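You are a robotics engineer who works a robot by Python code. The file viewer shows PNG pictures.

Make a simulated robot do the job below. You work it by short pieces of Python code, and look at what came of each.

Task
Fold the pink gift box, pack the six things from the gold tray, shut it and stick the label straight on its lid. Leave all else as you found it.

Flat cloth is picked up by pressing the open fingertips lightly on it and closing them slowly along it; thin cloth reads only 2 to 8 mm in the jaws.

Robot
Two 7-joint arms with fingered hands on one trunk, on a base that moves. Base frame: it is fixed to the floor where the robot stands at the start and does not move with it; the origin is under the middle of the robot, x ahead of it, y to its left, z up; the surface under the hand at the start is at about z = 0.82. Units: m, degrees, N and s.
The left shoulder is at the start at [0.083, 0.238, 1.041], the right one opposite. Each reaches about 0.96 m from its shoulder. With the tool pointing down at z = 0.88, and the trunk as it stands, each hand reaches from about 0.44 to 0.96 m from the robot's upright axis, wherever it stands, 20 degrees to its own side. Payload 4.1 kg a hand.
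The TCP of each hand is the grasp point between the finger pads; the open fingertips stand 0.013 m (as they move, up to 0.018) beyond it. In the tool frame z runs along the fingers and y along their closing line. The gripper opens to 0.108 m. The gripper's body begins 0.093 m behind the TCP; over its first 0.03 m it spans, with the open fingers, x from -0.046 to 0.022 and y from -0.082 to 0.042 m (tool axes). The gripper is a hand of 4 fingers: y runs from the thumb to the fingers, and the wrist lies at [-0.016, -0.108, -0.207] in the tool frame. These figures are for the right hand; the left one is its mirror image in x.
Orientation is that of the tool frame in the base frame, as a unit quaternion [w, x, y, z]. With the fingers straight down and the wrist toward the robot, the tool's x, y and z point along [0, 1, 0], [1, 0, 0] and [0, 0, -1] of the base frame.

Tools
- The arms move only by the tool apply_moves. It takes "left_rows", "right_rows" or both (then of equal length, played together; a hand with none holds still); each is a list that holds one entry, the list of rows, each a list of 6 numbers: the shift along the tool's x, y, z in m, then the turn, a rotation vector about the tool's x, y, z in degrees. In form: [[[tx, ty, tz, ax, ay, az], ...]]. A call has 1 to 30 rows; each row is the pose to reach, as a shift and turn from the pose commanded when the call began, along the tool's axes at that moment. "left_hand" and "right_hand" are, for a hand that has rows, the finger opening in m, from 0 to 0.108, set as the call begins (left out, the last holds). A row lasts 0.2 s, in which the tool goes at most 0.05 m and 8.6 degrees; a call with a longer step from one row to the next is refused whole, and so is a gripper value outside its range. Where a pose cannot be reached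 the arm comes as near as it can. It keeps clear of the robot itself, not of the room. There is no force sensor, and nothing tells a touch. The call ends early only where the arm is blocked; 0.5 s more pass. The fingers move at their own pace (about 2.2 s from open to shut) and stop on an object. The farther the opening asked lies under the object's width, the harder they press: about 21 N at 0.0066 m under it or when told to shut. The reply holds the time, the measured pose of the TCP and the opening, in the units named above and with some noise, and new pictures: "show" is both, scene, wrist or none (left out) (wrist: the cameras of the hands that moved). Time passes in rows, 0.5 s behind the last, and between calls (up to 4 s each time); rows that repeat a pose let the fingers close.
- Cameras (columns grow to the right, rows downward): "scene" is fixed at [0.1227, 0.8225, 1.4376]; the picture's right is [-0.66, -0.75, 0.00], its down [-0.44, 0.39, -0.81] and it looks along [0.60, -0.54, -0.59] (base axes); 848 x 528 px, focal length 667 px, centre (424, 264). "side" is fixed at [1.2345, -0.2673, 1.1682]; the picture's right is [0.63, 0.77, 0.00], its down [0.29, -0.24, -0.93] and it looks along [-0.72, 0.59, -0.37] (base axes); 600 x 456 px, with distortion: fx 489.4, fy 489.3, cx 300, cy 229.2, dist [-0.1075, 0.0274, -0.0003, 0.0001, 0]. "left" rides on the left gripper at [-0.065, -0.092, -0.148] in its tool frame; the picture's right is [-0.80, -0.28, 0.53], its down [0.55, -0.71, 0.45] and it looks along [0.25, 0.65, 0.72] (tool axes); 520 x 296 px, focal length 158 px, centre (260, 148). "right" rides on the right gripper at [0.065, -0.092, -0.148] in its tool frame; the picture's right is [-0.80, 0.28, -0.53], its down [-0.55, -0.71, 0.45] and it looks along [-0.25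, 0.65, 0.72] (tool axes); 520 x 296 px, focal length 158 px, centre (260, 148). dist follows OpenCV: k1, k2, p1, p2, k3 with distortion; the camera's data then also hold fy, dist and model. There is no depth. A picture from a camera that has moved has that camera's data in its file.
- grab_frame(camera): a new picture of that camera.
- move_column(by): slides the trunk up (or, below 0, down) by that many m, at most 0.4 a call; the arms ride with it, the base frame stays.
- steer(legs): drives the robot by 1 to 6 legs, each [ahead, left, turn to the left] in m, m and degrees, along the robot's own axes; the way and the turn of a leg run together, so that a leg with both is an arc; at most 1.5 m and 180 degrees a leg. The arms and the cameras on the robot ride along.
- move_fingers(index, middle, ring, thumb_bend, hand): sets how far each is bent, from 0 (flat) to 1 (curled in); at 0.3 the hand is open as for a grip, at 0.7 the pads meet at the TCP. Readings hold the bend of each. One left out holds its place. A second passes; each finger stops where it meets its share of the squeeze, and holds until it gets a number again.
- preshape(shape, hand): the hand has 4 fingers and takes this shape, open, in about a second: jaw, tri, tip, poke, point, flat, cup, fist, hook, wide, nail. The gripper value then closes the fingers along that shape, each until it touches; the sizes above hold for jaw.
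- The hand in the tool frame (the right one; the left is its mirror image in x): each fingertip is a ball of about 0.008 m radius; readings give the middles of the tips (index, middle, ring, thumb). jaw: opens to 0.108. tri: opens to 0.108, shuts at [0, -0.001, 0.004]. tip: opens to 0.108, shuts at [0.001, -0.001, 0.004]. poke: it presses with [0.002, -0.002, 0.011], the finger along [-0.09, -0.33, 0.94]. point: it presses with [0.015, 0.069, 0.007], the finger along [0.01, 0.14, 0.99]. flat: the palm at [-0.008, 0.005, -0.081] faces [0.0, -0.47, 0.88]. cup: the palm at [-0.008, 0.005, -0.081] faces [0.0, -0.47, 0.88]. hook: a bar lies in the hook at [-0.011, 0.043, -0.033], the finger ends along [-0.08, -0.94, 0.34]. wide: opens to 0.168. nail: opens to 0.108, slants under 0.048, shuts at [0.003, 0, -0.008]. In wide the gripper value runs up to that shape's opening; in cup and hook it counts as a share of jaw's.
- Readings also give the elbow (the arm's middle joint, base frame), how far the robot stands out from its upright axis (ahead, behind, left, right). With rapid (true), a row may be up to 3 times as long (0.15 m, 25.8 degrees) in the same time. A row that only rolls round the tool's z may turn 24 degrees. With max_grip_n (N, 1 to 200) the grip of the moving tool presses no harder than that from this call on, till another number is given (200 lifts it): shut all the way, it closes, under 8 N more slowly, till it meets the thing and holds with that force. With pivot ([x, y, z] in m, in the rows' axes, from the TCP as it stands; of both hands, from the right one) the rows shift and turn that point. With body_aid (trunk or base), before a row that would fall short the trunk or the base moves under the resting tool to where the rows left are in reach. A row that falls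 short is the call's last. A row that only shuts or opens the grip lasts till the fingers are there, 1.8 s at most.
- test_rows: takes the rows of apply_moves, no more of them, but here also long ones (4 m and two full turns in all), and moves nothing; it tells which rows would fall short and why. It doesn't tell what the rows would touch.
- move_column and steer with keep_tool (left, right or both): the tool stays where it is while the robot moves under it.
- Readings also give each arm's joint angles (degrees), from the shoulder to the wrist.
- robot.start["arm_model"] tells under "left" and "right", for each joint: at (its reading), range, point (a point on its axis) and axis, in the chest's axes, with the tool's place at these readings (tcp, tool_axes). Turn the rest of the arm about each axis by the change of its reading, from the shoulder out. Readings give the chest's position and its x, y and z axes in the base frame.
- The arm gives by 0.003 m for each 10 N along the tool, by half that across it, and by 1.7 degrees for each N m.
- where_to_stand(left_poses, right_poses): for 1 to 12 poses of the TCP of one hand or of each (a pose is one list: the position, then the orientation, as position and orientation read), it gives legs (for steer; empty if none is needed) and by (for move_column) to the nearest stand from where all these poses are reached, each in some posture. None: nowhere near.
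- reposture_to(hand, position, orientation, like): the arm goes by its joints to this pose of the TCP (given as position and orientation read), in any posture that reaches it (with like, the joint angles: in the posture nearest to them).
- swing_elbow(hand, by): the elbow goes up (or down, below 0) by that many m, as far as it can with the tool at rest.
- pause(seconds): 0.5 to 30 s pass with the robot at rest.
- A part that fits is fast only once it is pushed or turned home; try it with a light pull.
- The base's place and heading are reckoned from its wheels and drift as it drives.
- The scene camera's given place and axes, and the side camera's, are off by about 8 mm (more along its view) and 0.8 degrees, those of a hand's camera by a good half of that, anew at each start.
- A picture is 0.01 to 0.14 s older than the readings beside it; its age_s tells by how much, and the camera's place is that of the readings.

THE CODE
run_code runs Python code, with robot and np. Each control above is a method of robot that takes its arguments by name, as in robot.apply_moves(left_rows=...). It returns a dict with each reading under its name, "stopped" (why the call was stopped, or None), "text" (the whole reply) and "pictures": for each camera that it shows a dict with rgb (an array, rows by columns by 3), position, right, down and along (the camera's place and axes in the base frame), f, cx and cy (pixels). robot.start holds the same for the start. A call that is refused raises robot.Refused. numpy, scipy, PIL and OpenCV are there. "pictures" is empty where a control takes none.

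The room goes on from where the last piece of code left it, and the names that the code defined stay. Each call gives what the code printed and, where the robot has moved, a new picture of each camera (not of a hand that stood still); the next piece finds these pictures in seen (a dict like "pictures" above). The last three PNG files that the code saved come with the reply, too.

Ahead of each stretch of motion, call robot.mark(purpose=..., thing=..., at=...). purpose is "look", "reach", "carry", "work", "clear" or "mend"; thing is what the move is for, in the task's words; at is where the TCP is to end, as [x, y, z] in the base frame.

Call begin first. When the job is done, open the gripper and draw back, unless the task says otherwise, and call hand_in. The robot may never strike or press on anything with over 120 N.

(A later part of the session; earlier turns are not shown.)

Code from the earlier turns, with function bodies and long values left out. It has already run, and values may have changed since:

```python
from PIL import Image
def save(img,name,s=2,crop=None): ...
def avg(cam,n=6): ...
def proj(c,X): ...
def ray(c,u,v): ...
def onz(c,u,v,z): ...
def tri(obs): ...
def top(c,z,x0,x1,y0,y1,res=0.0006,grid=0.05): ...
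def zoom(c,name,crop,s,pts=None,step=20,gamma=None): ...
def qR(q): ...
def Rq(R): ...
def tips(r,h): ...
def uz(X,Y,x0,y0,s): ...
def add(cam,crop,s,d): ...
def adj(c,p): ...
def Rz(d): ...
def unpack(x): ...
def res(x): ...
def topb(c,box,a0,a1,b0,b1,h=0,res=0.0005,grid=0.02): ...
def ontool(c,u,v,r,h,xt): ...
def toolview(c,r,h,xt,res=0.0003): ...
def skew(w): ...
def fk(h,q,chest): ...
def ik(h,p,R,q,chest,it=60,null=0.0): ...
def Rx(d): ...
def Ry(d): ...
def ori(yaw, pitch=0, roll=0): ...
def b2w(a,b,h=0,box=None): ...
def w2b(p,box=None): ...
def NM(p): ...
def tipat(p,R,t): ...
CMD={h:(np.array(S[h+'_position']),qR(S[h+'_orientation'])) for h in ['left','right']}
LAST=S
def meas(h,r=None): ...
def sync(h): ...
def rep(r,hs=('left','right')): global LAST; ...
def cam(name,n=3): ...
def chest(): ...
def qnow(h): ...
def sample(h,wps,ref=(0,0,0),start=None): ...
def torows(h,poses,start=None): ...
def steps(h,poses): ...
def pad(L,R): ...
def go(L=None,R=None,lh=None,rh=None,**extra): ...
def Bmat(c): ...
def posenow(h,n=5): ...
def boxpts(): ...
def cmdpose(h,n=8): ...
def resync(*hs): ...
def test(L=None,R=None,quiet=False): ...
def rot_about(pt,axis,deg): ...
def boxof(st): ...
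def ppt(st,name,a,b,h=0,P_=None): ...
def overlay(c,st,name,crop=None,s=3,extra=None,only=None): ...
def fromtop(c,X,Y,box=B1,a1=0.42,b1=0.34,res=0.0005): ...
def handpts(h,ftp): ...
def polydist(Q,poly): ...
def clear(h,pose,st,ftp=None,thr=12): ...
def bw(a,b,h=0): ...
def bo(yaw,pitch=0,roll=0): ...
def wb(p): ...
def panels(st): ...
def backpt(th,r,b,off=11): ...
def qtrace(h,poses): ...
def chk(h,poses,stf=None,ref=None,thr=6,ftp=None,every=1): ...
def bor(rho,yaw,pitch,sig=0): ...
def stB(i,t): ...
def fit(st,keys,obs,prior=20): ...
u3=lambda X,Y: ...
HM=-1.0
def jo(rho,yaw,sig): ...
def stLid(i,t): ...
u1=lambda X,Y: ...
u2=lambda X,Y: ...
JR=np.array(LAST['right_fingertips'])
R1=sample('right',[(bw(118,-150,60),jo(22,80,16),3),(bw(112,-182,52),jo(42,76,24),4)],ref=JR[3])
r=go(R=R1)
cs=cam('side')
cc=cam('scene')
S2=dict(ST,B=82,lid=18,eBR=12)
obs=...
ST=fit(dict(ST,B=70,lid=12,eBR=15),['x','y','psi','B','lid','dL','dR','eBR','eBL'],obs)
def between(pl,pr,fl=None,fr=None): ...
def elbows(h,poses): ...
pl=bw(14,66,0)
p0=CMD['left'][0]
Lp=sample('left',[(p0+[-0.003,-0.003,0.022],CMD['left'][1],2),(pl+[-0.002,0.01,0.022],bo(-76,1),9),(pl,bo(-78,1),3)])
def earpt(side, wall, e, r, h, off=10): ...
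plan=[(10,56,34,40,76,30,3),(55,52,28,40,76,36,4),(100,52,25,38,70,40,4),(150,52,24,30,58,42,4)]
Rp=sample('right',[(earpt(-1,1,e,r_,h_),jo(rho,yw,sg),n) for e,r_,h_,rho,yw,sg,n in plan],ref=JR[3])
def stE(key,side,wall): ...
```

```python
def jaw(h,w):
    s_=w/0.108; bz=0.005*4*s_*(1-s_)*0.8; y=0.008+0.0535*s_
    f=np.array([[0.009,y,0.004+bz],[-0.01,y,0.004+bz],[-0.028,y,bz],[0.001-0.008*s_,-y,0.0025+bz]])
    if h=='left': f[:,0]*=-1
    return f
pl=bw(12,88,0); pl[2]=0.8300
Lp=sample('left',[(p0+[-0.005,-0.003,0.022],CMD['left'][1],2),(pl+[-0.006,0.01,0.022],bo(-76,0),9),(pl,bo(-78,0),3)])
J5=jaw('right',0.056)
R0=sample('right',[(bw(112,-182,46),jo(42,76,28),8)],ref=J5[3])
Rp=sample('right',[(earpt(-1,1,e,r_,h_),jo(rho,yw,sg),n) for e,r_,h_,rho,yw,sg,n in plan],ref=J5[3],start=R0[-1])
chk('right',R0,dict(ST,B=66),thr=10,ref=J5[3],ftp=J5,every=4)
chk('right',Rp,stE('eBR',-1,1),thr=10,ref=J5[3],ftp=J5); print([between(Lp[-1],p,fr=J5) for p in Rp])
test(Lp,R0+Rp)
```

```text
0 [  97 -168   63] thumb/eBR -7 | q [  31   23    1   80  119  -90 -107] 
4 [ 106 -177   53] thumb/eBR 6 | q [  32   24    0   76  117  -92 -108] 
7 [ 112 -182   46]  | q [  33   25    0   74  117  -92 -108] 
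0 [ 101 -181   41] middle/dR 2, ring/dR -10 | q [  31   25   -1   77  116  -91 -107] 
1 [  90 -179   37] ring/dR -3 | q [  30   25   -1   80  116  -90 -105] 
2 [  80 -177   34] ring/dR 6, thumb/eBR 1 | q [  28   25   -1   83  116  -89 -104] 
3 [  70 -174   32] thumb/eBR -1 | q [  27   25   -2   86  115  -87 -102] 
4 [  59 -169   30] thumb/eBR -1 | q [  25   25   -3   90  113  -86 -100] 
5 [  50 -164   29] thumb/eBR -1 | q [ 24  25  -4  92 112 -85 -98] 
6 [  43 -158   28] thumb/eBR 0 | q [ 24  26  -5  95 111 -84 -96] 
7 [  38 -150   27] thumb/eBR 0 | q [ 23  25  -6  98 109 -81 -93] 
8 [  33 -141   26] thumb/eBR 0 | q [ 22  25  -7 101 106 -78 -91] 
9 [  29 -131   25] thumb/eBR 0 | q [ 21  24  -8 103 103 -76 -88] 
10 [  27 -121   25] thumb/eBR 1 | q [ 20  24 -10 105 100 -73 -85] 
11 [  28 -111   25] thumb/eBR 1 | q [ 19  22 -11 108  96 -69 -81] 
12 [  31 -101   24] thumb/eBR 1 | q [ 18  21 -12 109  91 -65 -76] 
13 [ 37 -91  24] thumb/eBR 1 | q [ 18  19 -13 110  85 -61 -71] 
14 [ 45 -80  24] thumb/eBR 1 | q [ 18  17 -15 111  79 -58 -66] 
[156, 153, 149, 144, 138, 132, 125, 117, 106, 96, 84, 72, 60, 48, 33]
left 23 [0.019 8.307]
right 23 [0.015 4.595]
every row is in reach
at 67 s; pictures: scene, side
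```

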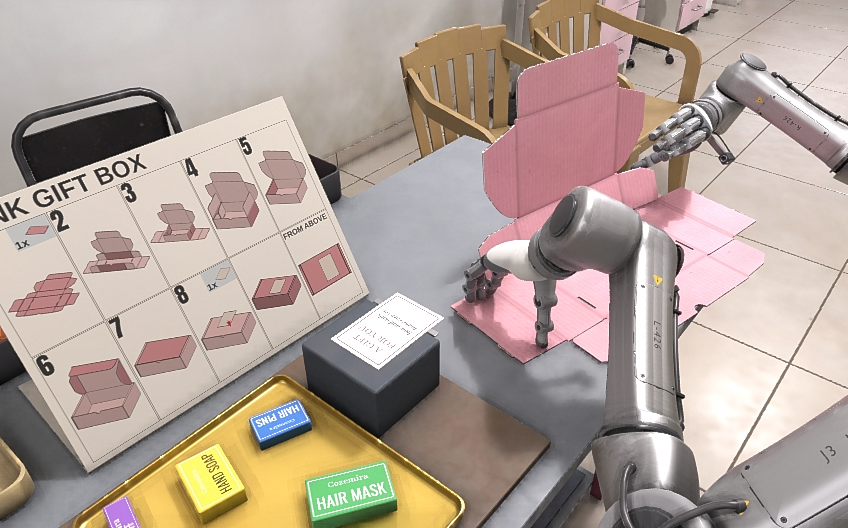

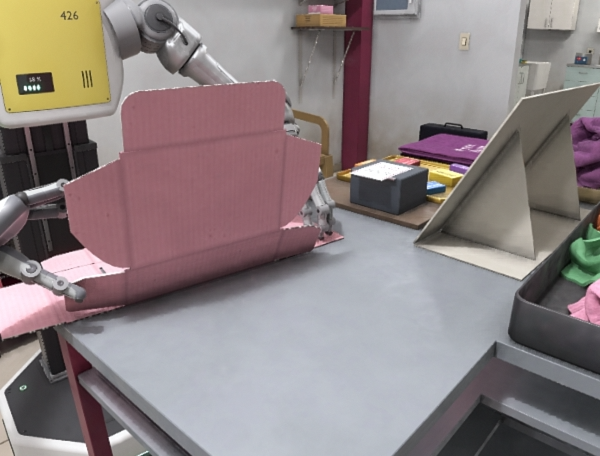

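```python
plan=[(18,56,36,42,76,30,4),(58,52,28,40,76,36,4),(102,52,25,38,70,40,4),(150,52,24,30,58,42,4)]
Rp=sample('right',[(earpt(-1,1,e,r_,h_),jo(rho,yw,sg),n) for e,r_,h_,rho,yw,sg,n in plan],ref=J5[3])
Rb=sample('right',[(earpt(-1,1,105,54,27),jo(32,66,40),3),(bw(25,-172,36),jo(30,70,36),4)],ref=J5[3],start=Rp[-1])
assert test(Lp,quiet=True) and test(R=Rp+Rb,quiet=True)
robot.mark(purpose='reach',thing='pink gift box',at=Lp[-1][0].tolist())
r=go(L=Lp)
robot.mark(purpose='work',thing='pink gift box',at=Rp[-1][0].tolist())
r=go(R=Rp,rh=0.056); print(wb(tips(r,'right')),r['right_fingertips'])
cr1=cam('right',1); cl1=cam('left',1)
robot.mark(purpose='clear',thing='pink gift box',at=Rb[-1][0].tolist())
r=go(R=Rb)
cs=cam('side'); cc=cam('scene'); cr=cam('right'); cl=cam('left')
S2=dict(ST,B=75,eBR=150)
Image.fromarray(np.vstack([overlay(cr1,S2,None,(40,0,420,200),3),overlay(cl1,S2,None,(140,0,520,200),3)])).save('c.png')
S2=dict(ST,B=70,eBR=78)
Image.fromarray(np.vstack([overlay(cr,S2,None,(40,0,420,200),4),overlay(cl,S2,None,(140,0,520,200),4)])).save('a.png')
overlay(cc,S2,'b.png',(430,20,780,380),3)
```

```text
t 70.0 stopped None chest [0.0035, 0.0012, 1.186]
  left p [0.5822 0.1297 0.8338] err mm [-1.9  0.3  3.8] deg [-0.9 -0.1 -0.2] w 0.1068 jaw [0.3, 0.31, 0.3, 0.3] q [40.2, 46.0, -42.4, 110.5, 78.2, -67.7, -25.8] elb [0.3235, 0.4719, 1.004]
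t 74.4 stopped None chest [0.0034, 0.0012, 1.1862]
  right p [ 0.6002 -0.0158  0.8717] err mm [ 1.   0.4 -1.9] deg [ 0.3 -0.1  0. ] w 0.0559 jaw [0.5, 0.49, 0.5, 0.5] q [17.6, 17.8, -15.0, 111.5, 79.5, -57.1, -66.5] elb [0.2224, -0.3403, 0.8474]
[[ 27.1702 -25.8022  65.33  ]
 [ 42.9949 -27.7775  72.6714]
 [ 57.6246 -34.1028  82.2219]
 [ 44.4983 -81.7272  24.4767]] [[0.0077, 0.0349, 0.0041], [-0.0098, 0.0363, 0.0042], [-0.0278, 0.036, -0.0004], [-0.0028, -0.0357, 0.0026]]
t 76.9 stopped None chest [0.0036, -0.0004, 1.1856]
  right p [ 0.5674 -0.1121  0.8859] err mm [-0.1 -0.4 -1.1] deg [-0.  -0.3 -0. ] w 0.0559 jaw [0.5, 0.49, 0.5, 0.5] q [15.9, 26.5, -3.3, 106.1, 107.8, -71.8, -83.9] elb [0.2134, -0.4015, 0.8671]
at 77 s; pictures: scene, right, left, side, c.png, a.png, b.png
```

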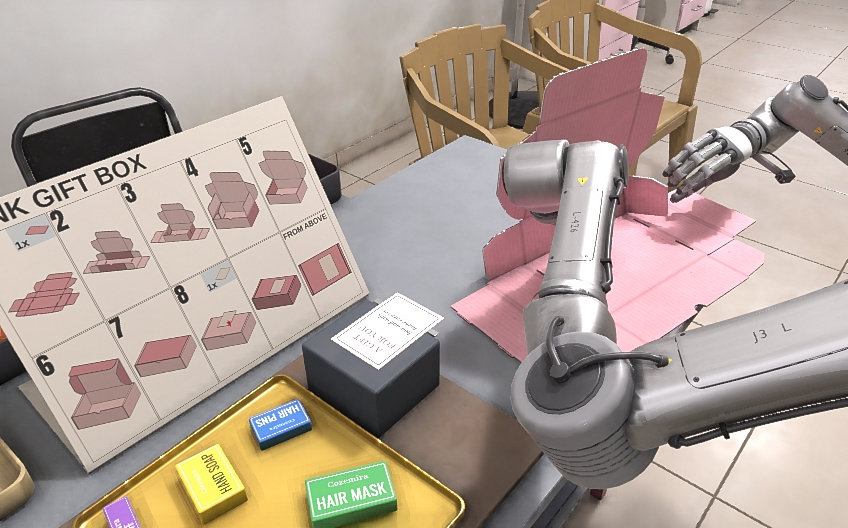

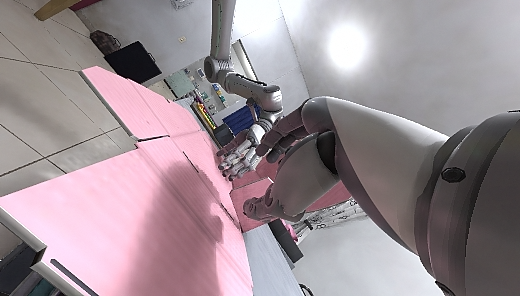

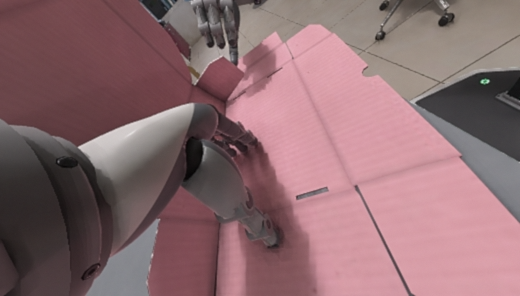

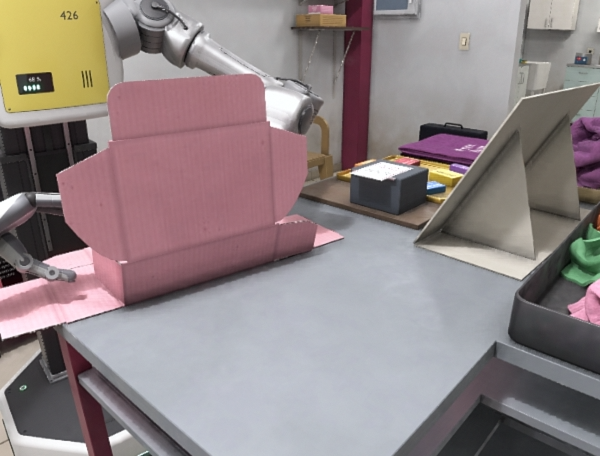

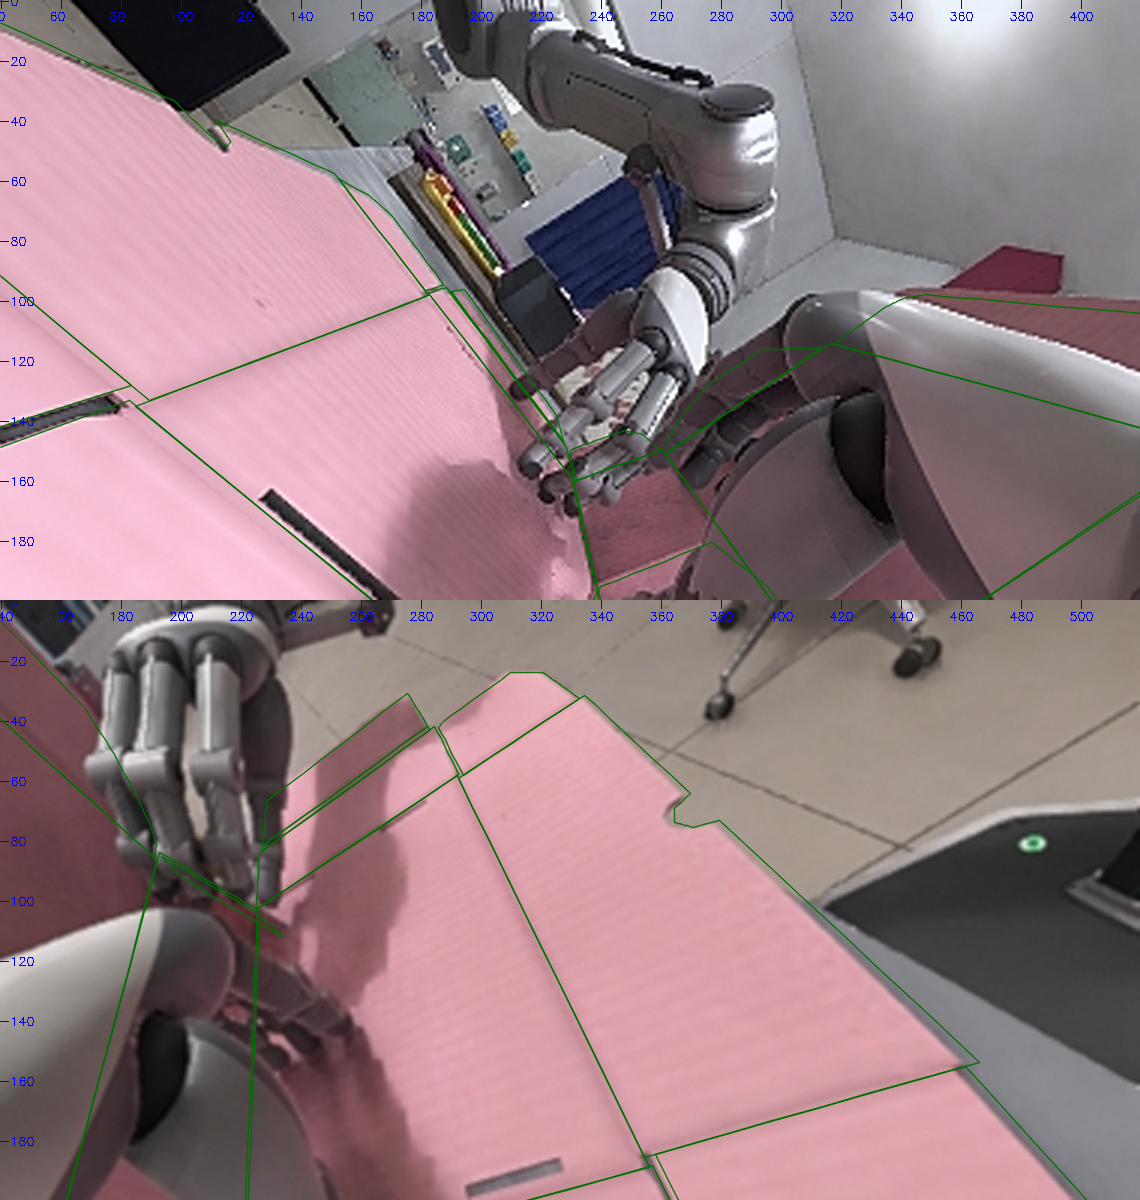

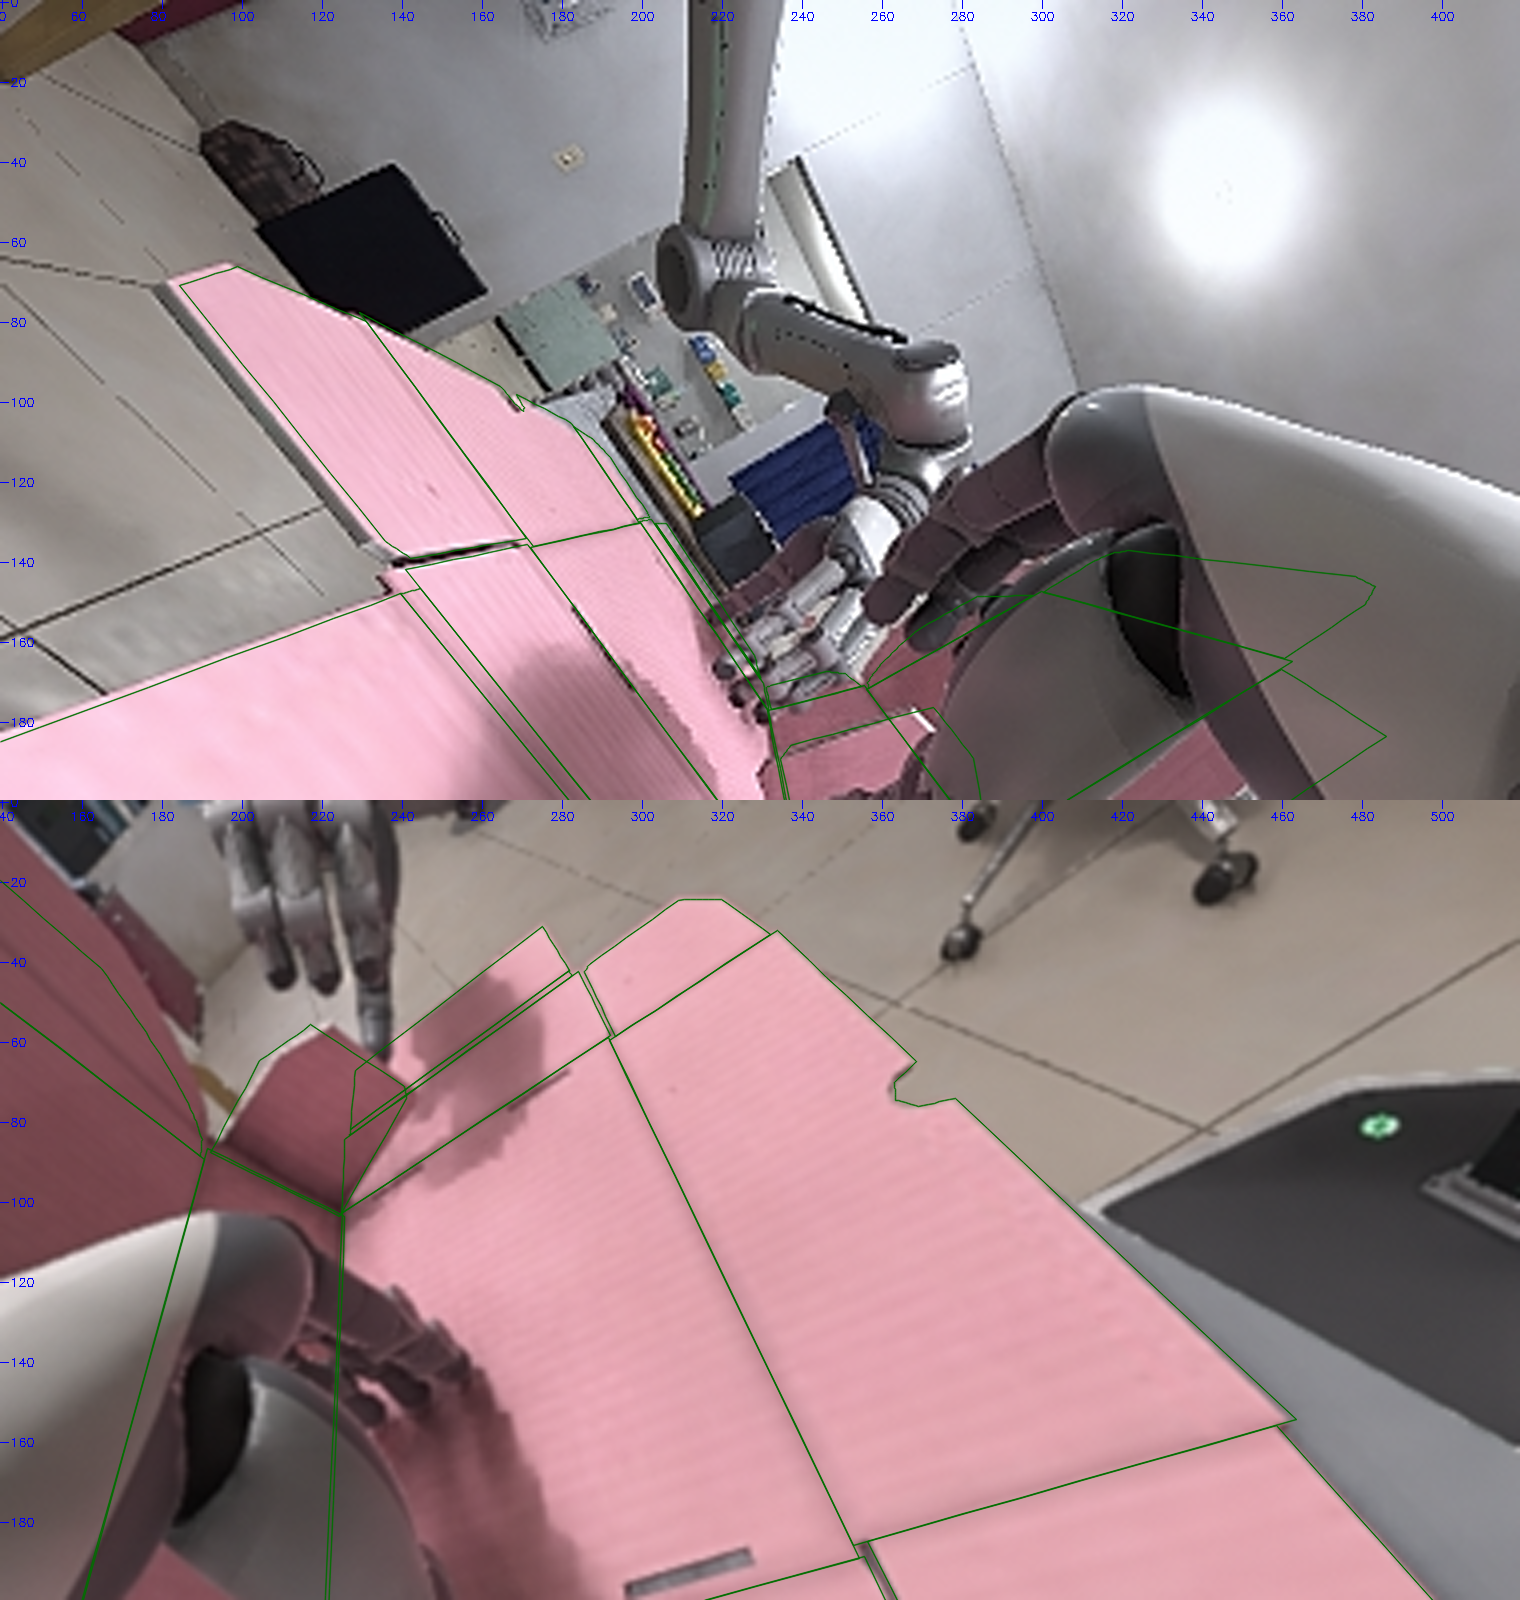

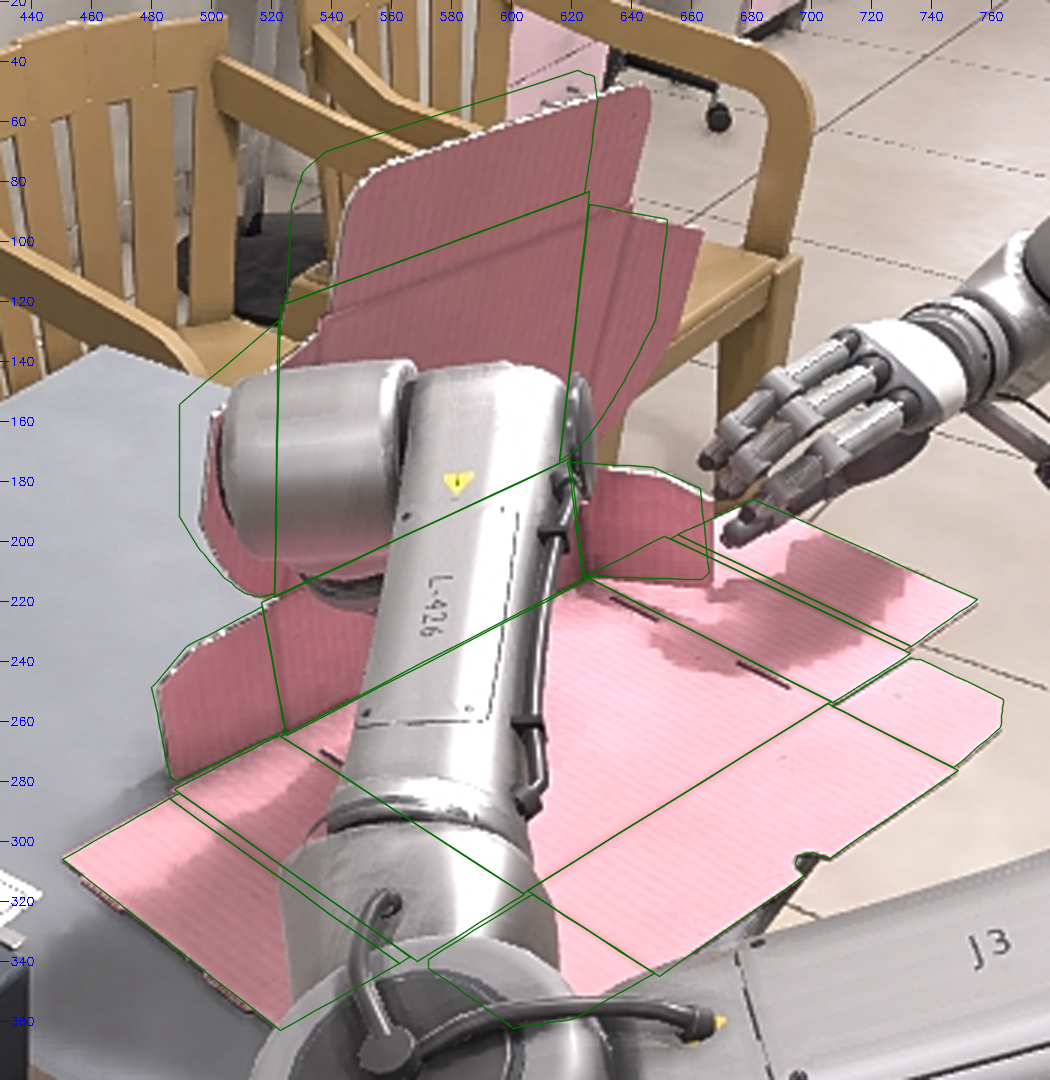

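```python
ST.update(B=76,lid=17,eBR=78)
J5=np.array(LAST['right_fingertips'])
def frontpt(th,r,b,off=11):
    t=np.radians(th); return bw(-79-r*np.cos(t)-off*np.sin(t),b,HM+r*np.sin(t)-off*np.cos(t))
Ra=sample('right',[(bw(-100,-150,38),jo(12,64,34),5),(bw(-172,-108,22),jo(0,58,32),4),(bw(-172,-105,-16),jo(0,58,30),2),(bw(-148,-88,-18),jo(0,58,28),2)],ref=J5[3])
plan=[(25,66,-86,58,28,3),(60,60,-85,58,30,3),(105,53,-85,60,34,4),(147,47,-85,62,40,4)]
Rw=sample('right',[(frontpt(th,r_,b),jo(0,yw,sg),n) for th,r_,b,yw,sg,n in plan],ref=J5[3],start=Ra[-1])
Rc=sample('right',[(frontpt(105,52,-95),jo(0,62,36),3),(frontpt(62,52,-130),jo(0,62,34),3),(bw(-122,-176,40),jo(0,62,32),3)],ref=J5[3],start=Rw[-1])
def stF(i,t):
    d=np.array([-79-t[0],t[2]-HM]); th=np.degrees(np.arctan2(d[1],d[0])+np.arcsin(min(1,11/np.linalg.norm(d)))); return dict(ST,F=max(th,0))
chk('right',Ra,thr=8,ref=J5[3]); chk('right',Rw,stF,thr=8,ref=J5[3]); chk('right',Rc,dict(ST,F=75),thr=8,ref=J5[3])
print(min(between(CMD['left'],p) for p in Rw),clear('left',CMD['left'],dict(ST,F=150),thr=20))
test(R=Ra+Rw+Rc)
```

```text
0 [  -4 -172   38]  | q [ 11  26  -3 112 106 -68 -79] 
1 [ -31 -168   38]  | q [  7  25  -4 118 103 -64 -75] 
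2 [ -55 -163   38]  | q [  2  25  -4 123 100 -60 -70] 
3 [ -79 -157   38]  | q [ -2  23  -5 128  96 -56 -66] 
4 [-100 -150   38]  | q [ -6  22  -7 132  91 -53 -62] 
5 [-123 -140   37]  | q [-11  20  -9 136  86 -50 -59] 
6 [-146 -127   34]  | q [-15  17 -12 139  81 -47 -57] 
7 [-165 -115   28]  | q [-20  14 -14 141  76 -45 -56] 
8 [-172 -108   22]  | q [-23  11 -16 141  73 -44 -55] 
9 [-172 -107    2]  | q [-23  12 -16 138  79 -42 -62] 
10 [-172 -105  -16]  | q [-24  13 -16 135  85 -40 -68] 
11 [-164  -99  -17]  | q [-22  12 -16 133  86 -40 -70] 
12 [-148  -88  -18] thumb/F 2, thumb/eFR 7 | q [-20  11 -16 131  86 -40 -70] 
0 [-147  -87   -6] thumb/F -3, thumb/eFR 5 | q [-20  10 -16 133  83 -41 -67] 
1 [-146  -86    6] thumb/F -2, thumb/eFR 6 | q [-19   9 -16 134  80 -41 -64] 
2 [-143  -86   17] thumb/F 0 | q [-19   9 -16 135  78 -41 -61] 
3 [-138  -86   28] thumb/F 1 | q [-18   8 -16 137  74 -42 -57] 
4 [-129  -85   39] thumb/F 2 | q [-16   7 -16 137  70 -44 -53] 
5 [-119  -85   45] thumb/F 1 | q [-14   7 -16 137  68 -45 -50] 
6 [-108  -85   48] thumb/F 1 | q [-12   7 -15 137  66 -46 -47] 
7 [-97 -85  51] thumb/F 2 | q [ -9   7 -15 136  65 -47 -45] 
8 [-86 -85  52] thumb/F 2 | q [ -7   7 -14 134  64 -49 -43] 
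9 [-76 -85  53] thumb/F 2 | q [ -5   7 -14 133  63 -50 -42] 
10 [-67 -85  52] thumb/F 1 | q [ -3   7 -14 132  62 -51 -40] 
11 [-59 -85  48] thumb/F 2 | q [ -2   7 -14 131  62 -52 -39] 
12 [-52 -85  41] thumb/F 2 | q [  0   8 -14 129  61 -53 -39] 
13 [-46 -85  34] thumb/F 1 | q [  1   8 -14 128  61 -53 -39] 
0 [-55 -87  44] thumb/F 7, thumb/eFR 4 | q [  1  14 -17 130  61 -47 -35] 
1 [-65 -90  50] thumb/F 2, thumb/eFR -1 | q [ -1  14 -17 132  63 -46 -36] 
2 [-76 -95  52] thumb/F -5, thumb/eFR -7 | q [ -3  15 -17 133  65 -45 -37] 
3 [ -90 -103   49] thumb/F -10, thumb/eFR -7 | q [ -5  16 -16 135  67 -44 -39] 
4 [-104 -116   43] thumb/F 3, thumb/eFR 4 | q [ -8  18 -15 136  71 -43 -42] 
5 [-113 -130   40]  | q [-10  20 -14 137  76 -42 -45] 
6 [-118 -144   40]  | q [-11  22 -12 137  81 -41 -48] 
7 [-121 -159   40]  | q [-13  24  -9 137  86 -41 -51] 
8 [-122 -176   40]  | q [-13  26  -7 136  92 -41 -54] 
77 index/table -2, middle/table -2, ring/table 2, thumb/table -1, index/base -5, middle/base -5, ring/base -1, thumb/base 17, index/F 17, thumb/F 18, ring/B 19, thumb/eFL 14, thumb/oL -4
right 36 [0.026 4.417]
every row is in reach
at 77 s; pictures: scene, side
```

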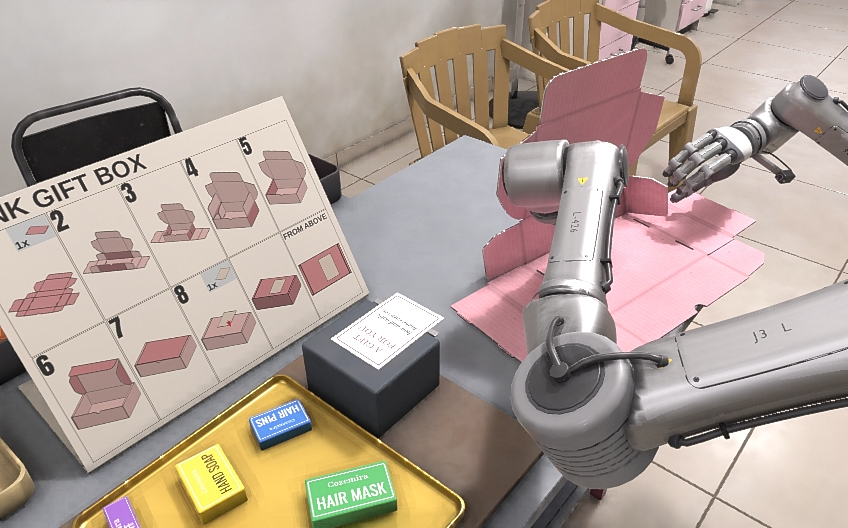

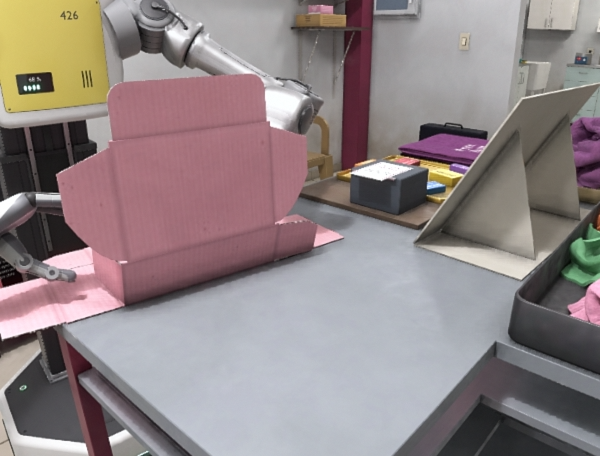

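```python
Ra=sample('right',[(bw(-100,-152,38),jo(12,68,34),4),(bw(-171,-112,22),jo(0,64,30),4),(bw(-171,-107,-16),jo(0,62,29),2),(bw(-148,-88,-18),jo(0,60,28),2)],ref=J5[3])
Rw=sample('right',[(frontpt(th,r_,b),jo(0,yw,sg),n) for th,r_,b,yw,sg,n in plan],ref=J5[3],start=Ra[-1])
Rc=sample('right',[(frontpt(105,52,-90),jo(0,62,36),3),(frontpt(62,52,-115),jo(0,62,34),3),(bw(-120,-176,40),jo(0,64,32),3)],ref=J5[3],start=Rw[-1])
assert test(R=Ra+Rw+Rc,quiet=True)
robot.mark(purpose='reach',thing='pink gift box',at=Ra[-1][0].tolist())
r=go(R=Ra)
robot.mark(purpose='work',thing='pink gift box',at=Rw[-1][0].tolist())
r=go(R=Rw); cl1=cam('left',1); print(wb(tips(r,'right'))[3])
robot.mark(purpose='reach',thing='pink gift box',at=Rc[-1][0].tolist())
r=go(R=Rc)
cs=cam('side'); cc=cam('scene'); cr=cam('right'); cl=cam('left')
overlay(cl1,dict(ST,F=147),'c.png',(140,0,520,296),3)
S2=dict(ST,F=80)
overlay(cl,S2,'a.png',(140,0,520,296),4); overlay(cc,S2,'b.png',(430,20,780,380),3)
```

```text
t 79.8 stopped None chest [0.0017, -0.0, 1.186]
  right p [ 0.418  -0.0214  0.837 ] err mm [-1.6  1.8 -1.1] deg [0.1 0.1 0.4] w 0.0559 jaw [0.5, 0.49, 0.5, 0.5] q [-18.6, 12.7, -16.2, 130.2, 89.0, -40.3, -70.8] elb [-0.0295, -0.3123, 0.8207]
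t 83.1 stopped None chest [0.0018, 0.0004, 1.1858]
  right p [ 0.5239 -0.0191  0.8886] err mm [-1.   1.4  2.4] deg [ 0.2  0.1 -0.3] w 0.0517 jaw [0.5, 0.49, 0.5, 0.53] q [2.1, 14.9, -18.6, 128.5, 59.7, -45.9, -33.4] elb [0.1145, -0.3263, 0.8145]
[-45.3242 -78.8939  40.8819]
t 85.5 stopped None chest [0.0017, -0.0005, 1.1857]
  right p [ 0.4417 -0.11    0.8943] err mm [-0.7  0.4 -0.8] deg [0.2 0.2 0.1] w 0.0562 jaw [0.5, 0.49, 0.5, 0.49] q [-12.3, 28.6, -6.8, 135.4, 96.0, -40.6, -56.1] elb [0.0179, -0.4167, 0.8513]
at 85 s; pictures: scene, right, side, c.png, a.png, b.png
```

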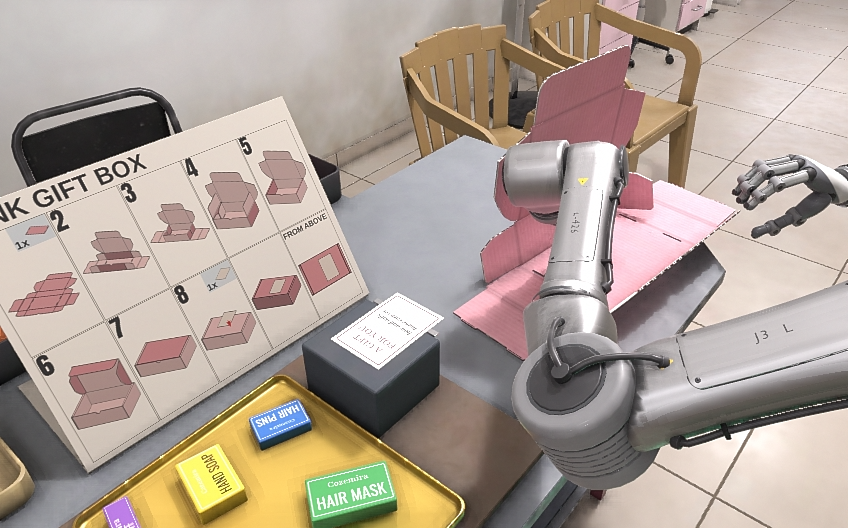

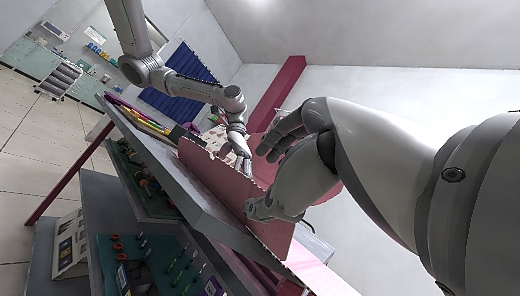

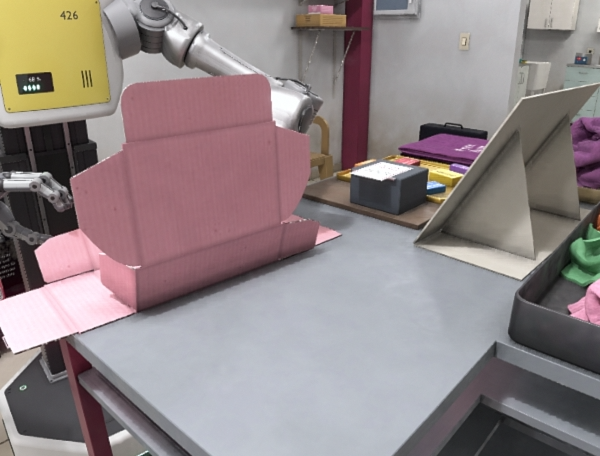

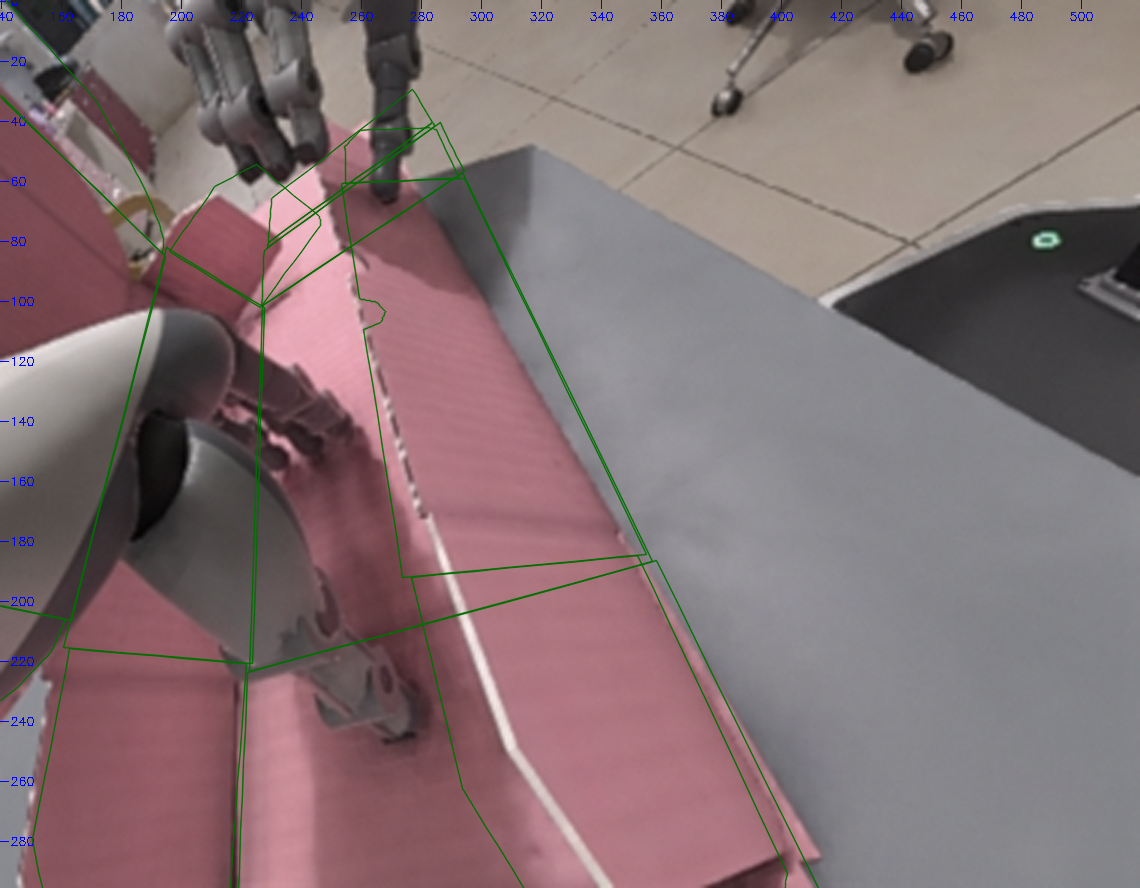

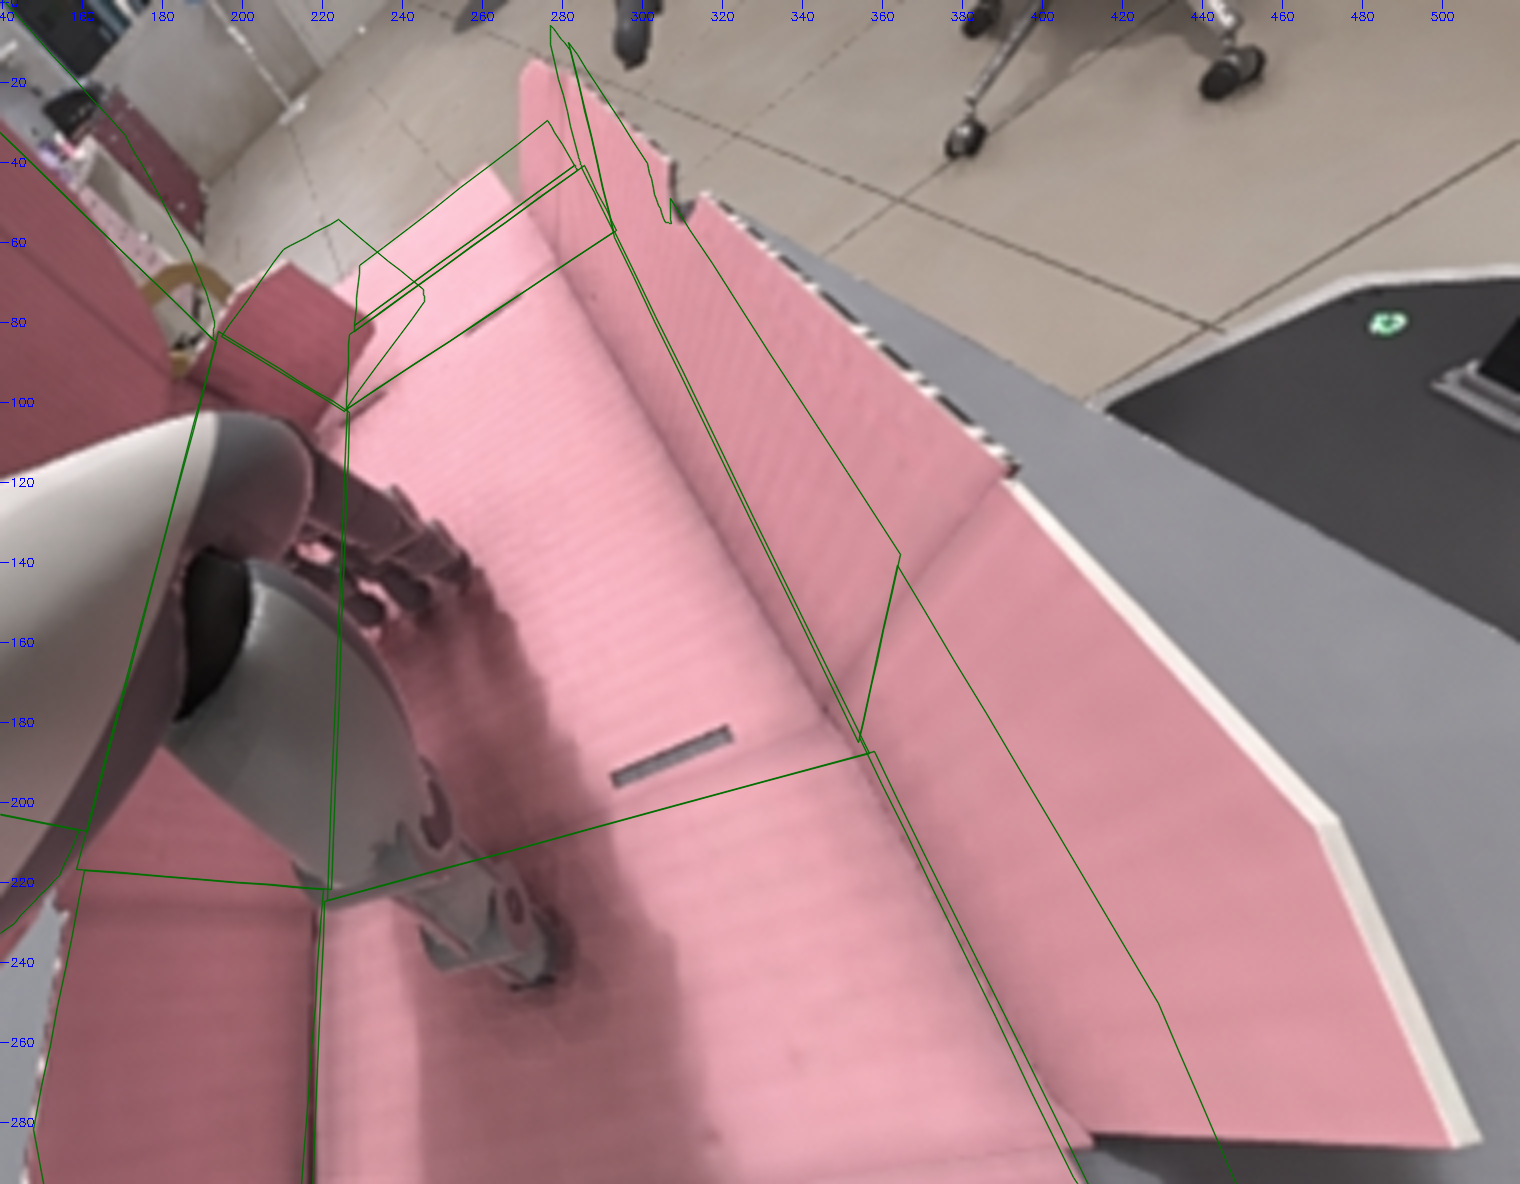

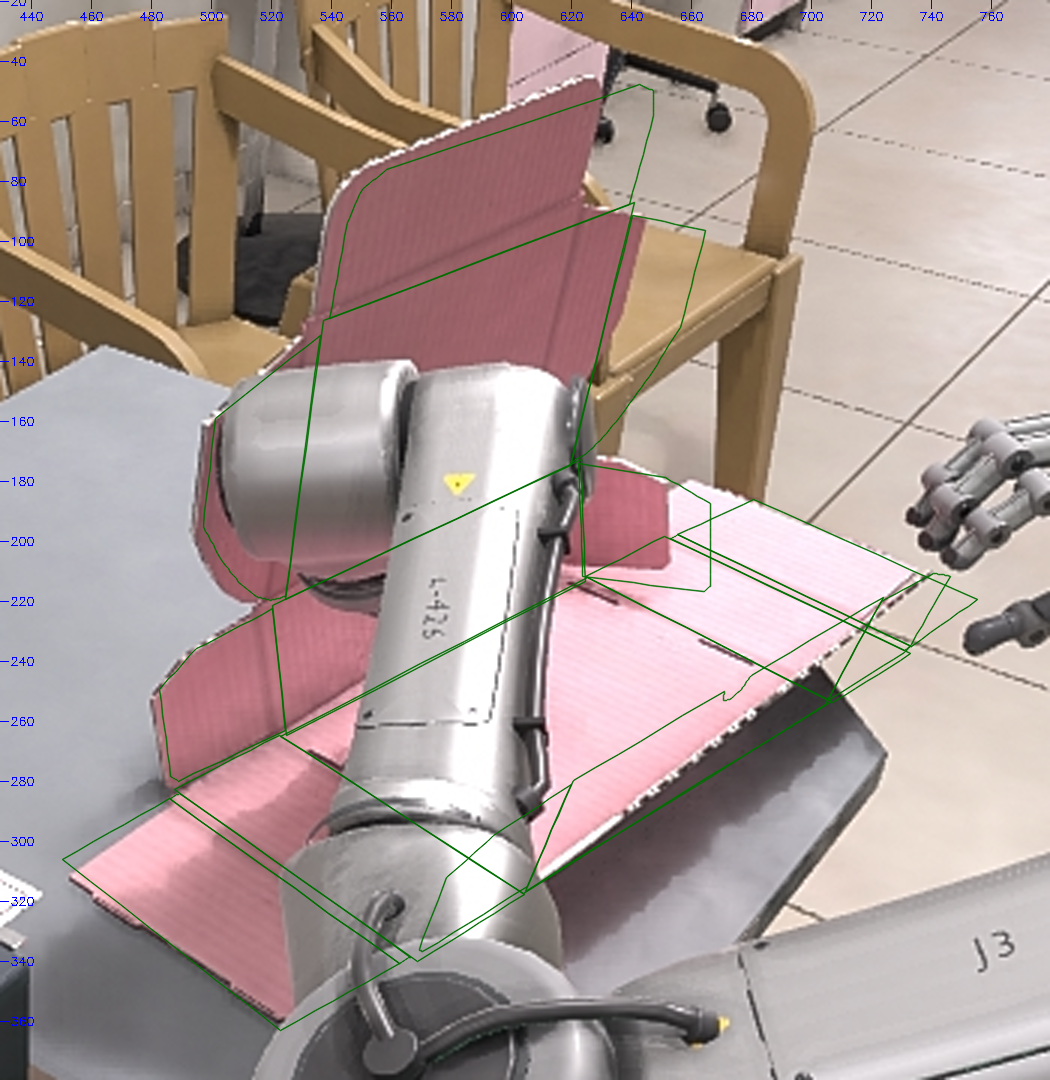

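```python
L_=lambda X,Y: uz(X,Y,140,0,4); C_=lambda X,Y: uz(X,Y,430,20,3)
obs=[(cl,'base',-25.9,116.7,L_(613,780)),(cl,'base',-58.4,116.7,L_(730,734)),(cl,'base',-25.9,-116.7,L_(466,335)),(cl,'base',-58.4,-116.7,L_(521,294)),
(cl,'F',-152.6,120,L_(1007,472)),(cl,'eFL',-146.5,170,L_(1315,826)),(cl,'eFL',-134,195,L_(1452,1146)),(cl,'iR',-73.5,-274,L_(486,165)),
(cc,'iL',73,274,C_(68,876)),(cc,'base',-25.9,-116.7,C_(699,640)),(cc,'base',-58.4,-116.7,C_(752,664)),(cc,'base',25.3,-116.7,C_(619,603)),(cc,'dR',276.7,-175.6,C_(645,217))]
S2=fit(dict(ST,F=60),['x','y','psi','F','eFL','lid'],obs)
overlay(cc,S2,'a.png',(430,20,848,400),3); overlay(cs,S2,'b.png',None,2); overlay(cr,S2,'c.png',None,3)
```

```text
{'x': 0.583, 'y': 0.0402, 'psi': 1.9531, 'F': 59.7093, 'eFL': 0.6444, 'lid': 16.8508} res [-0.6  0.1 -0.3 -0.5 -0.  -0.4  0.1 -0.3 -0.2 -2.4 -0.2  0.3  0.4  0.8  0.3 -0.9 -0.1 -1.  -0.5 -0.9 -0.1 -0.9 -1.  -0.6  0.3 -0.7]
at 85 s; pictures: a.png, b.png, c.png
```

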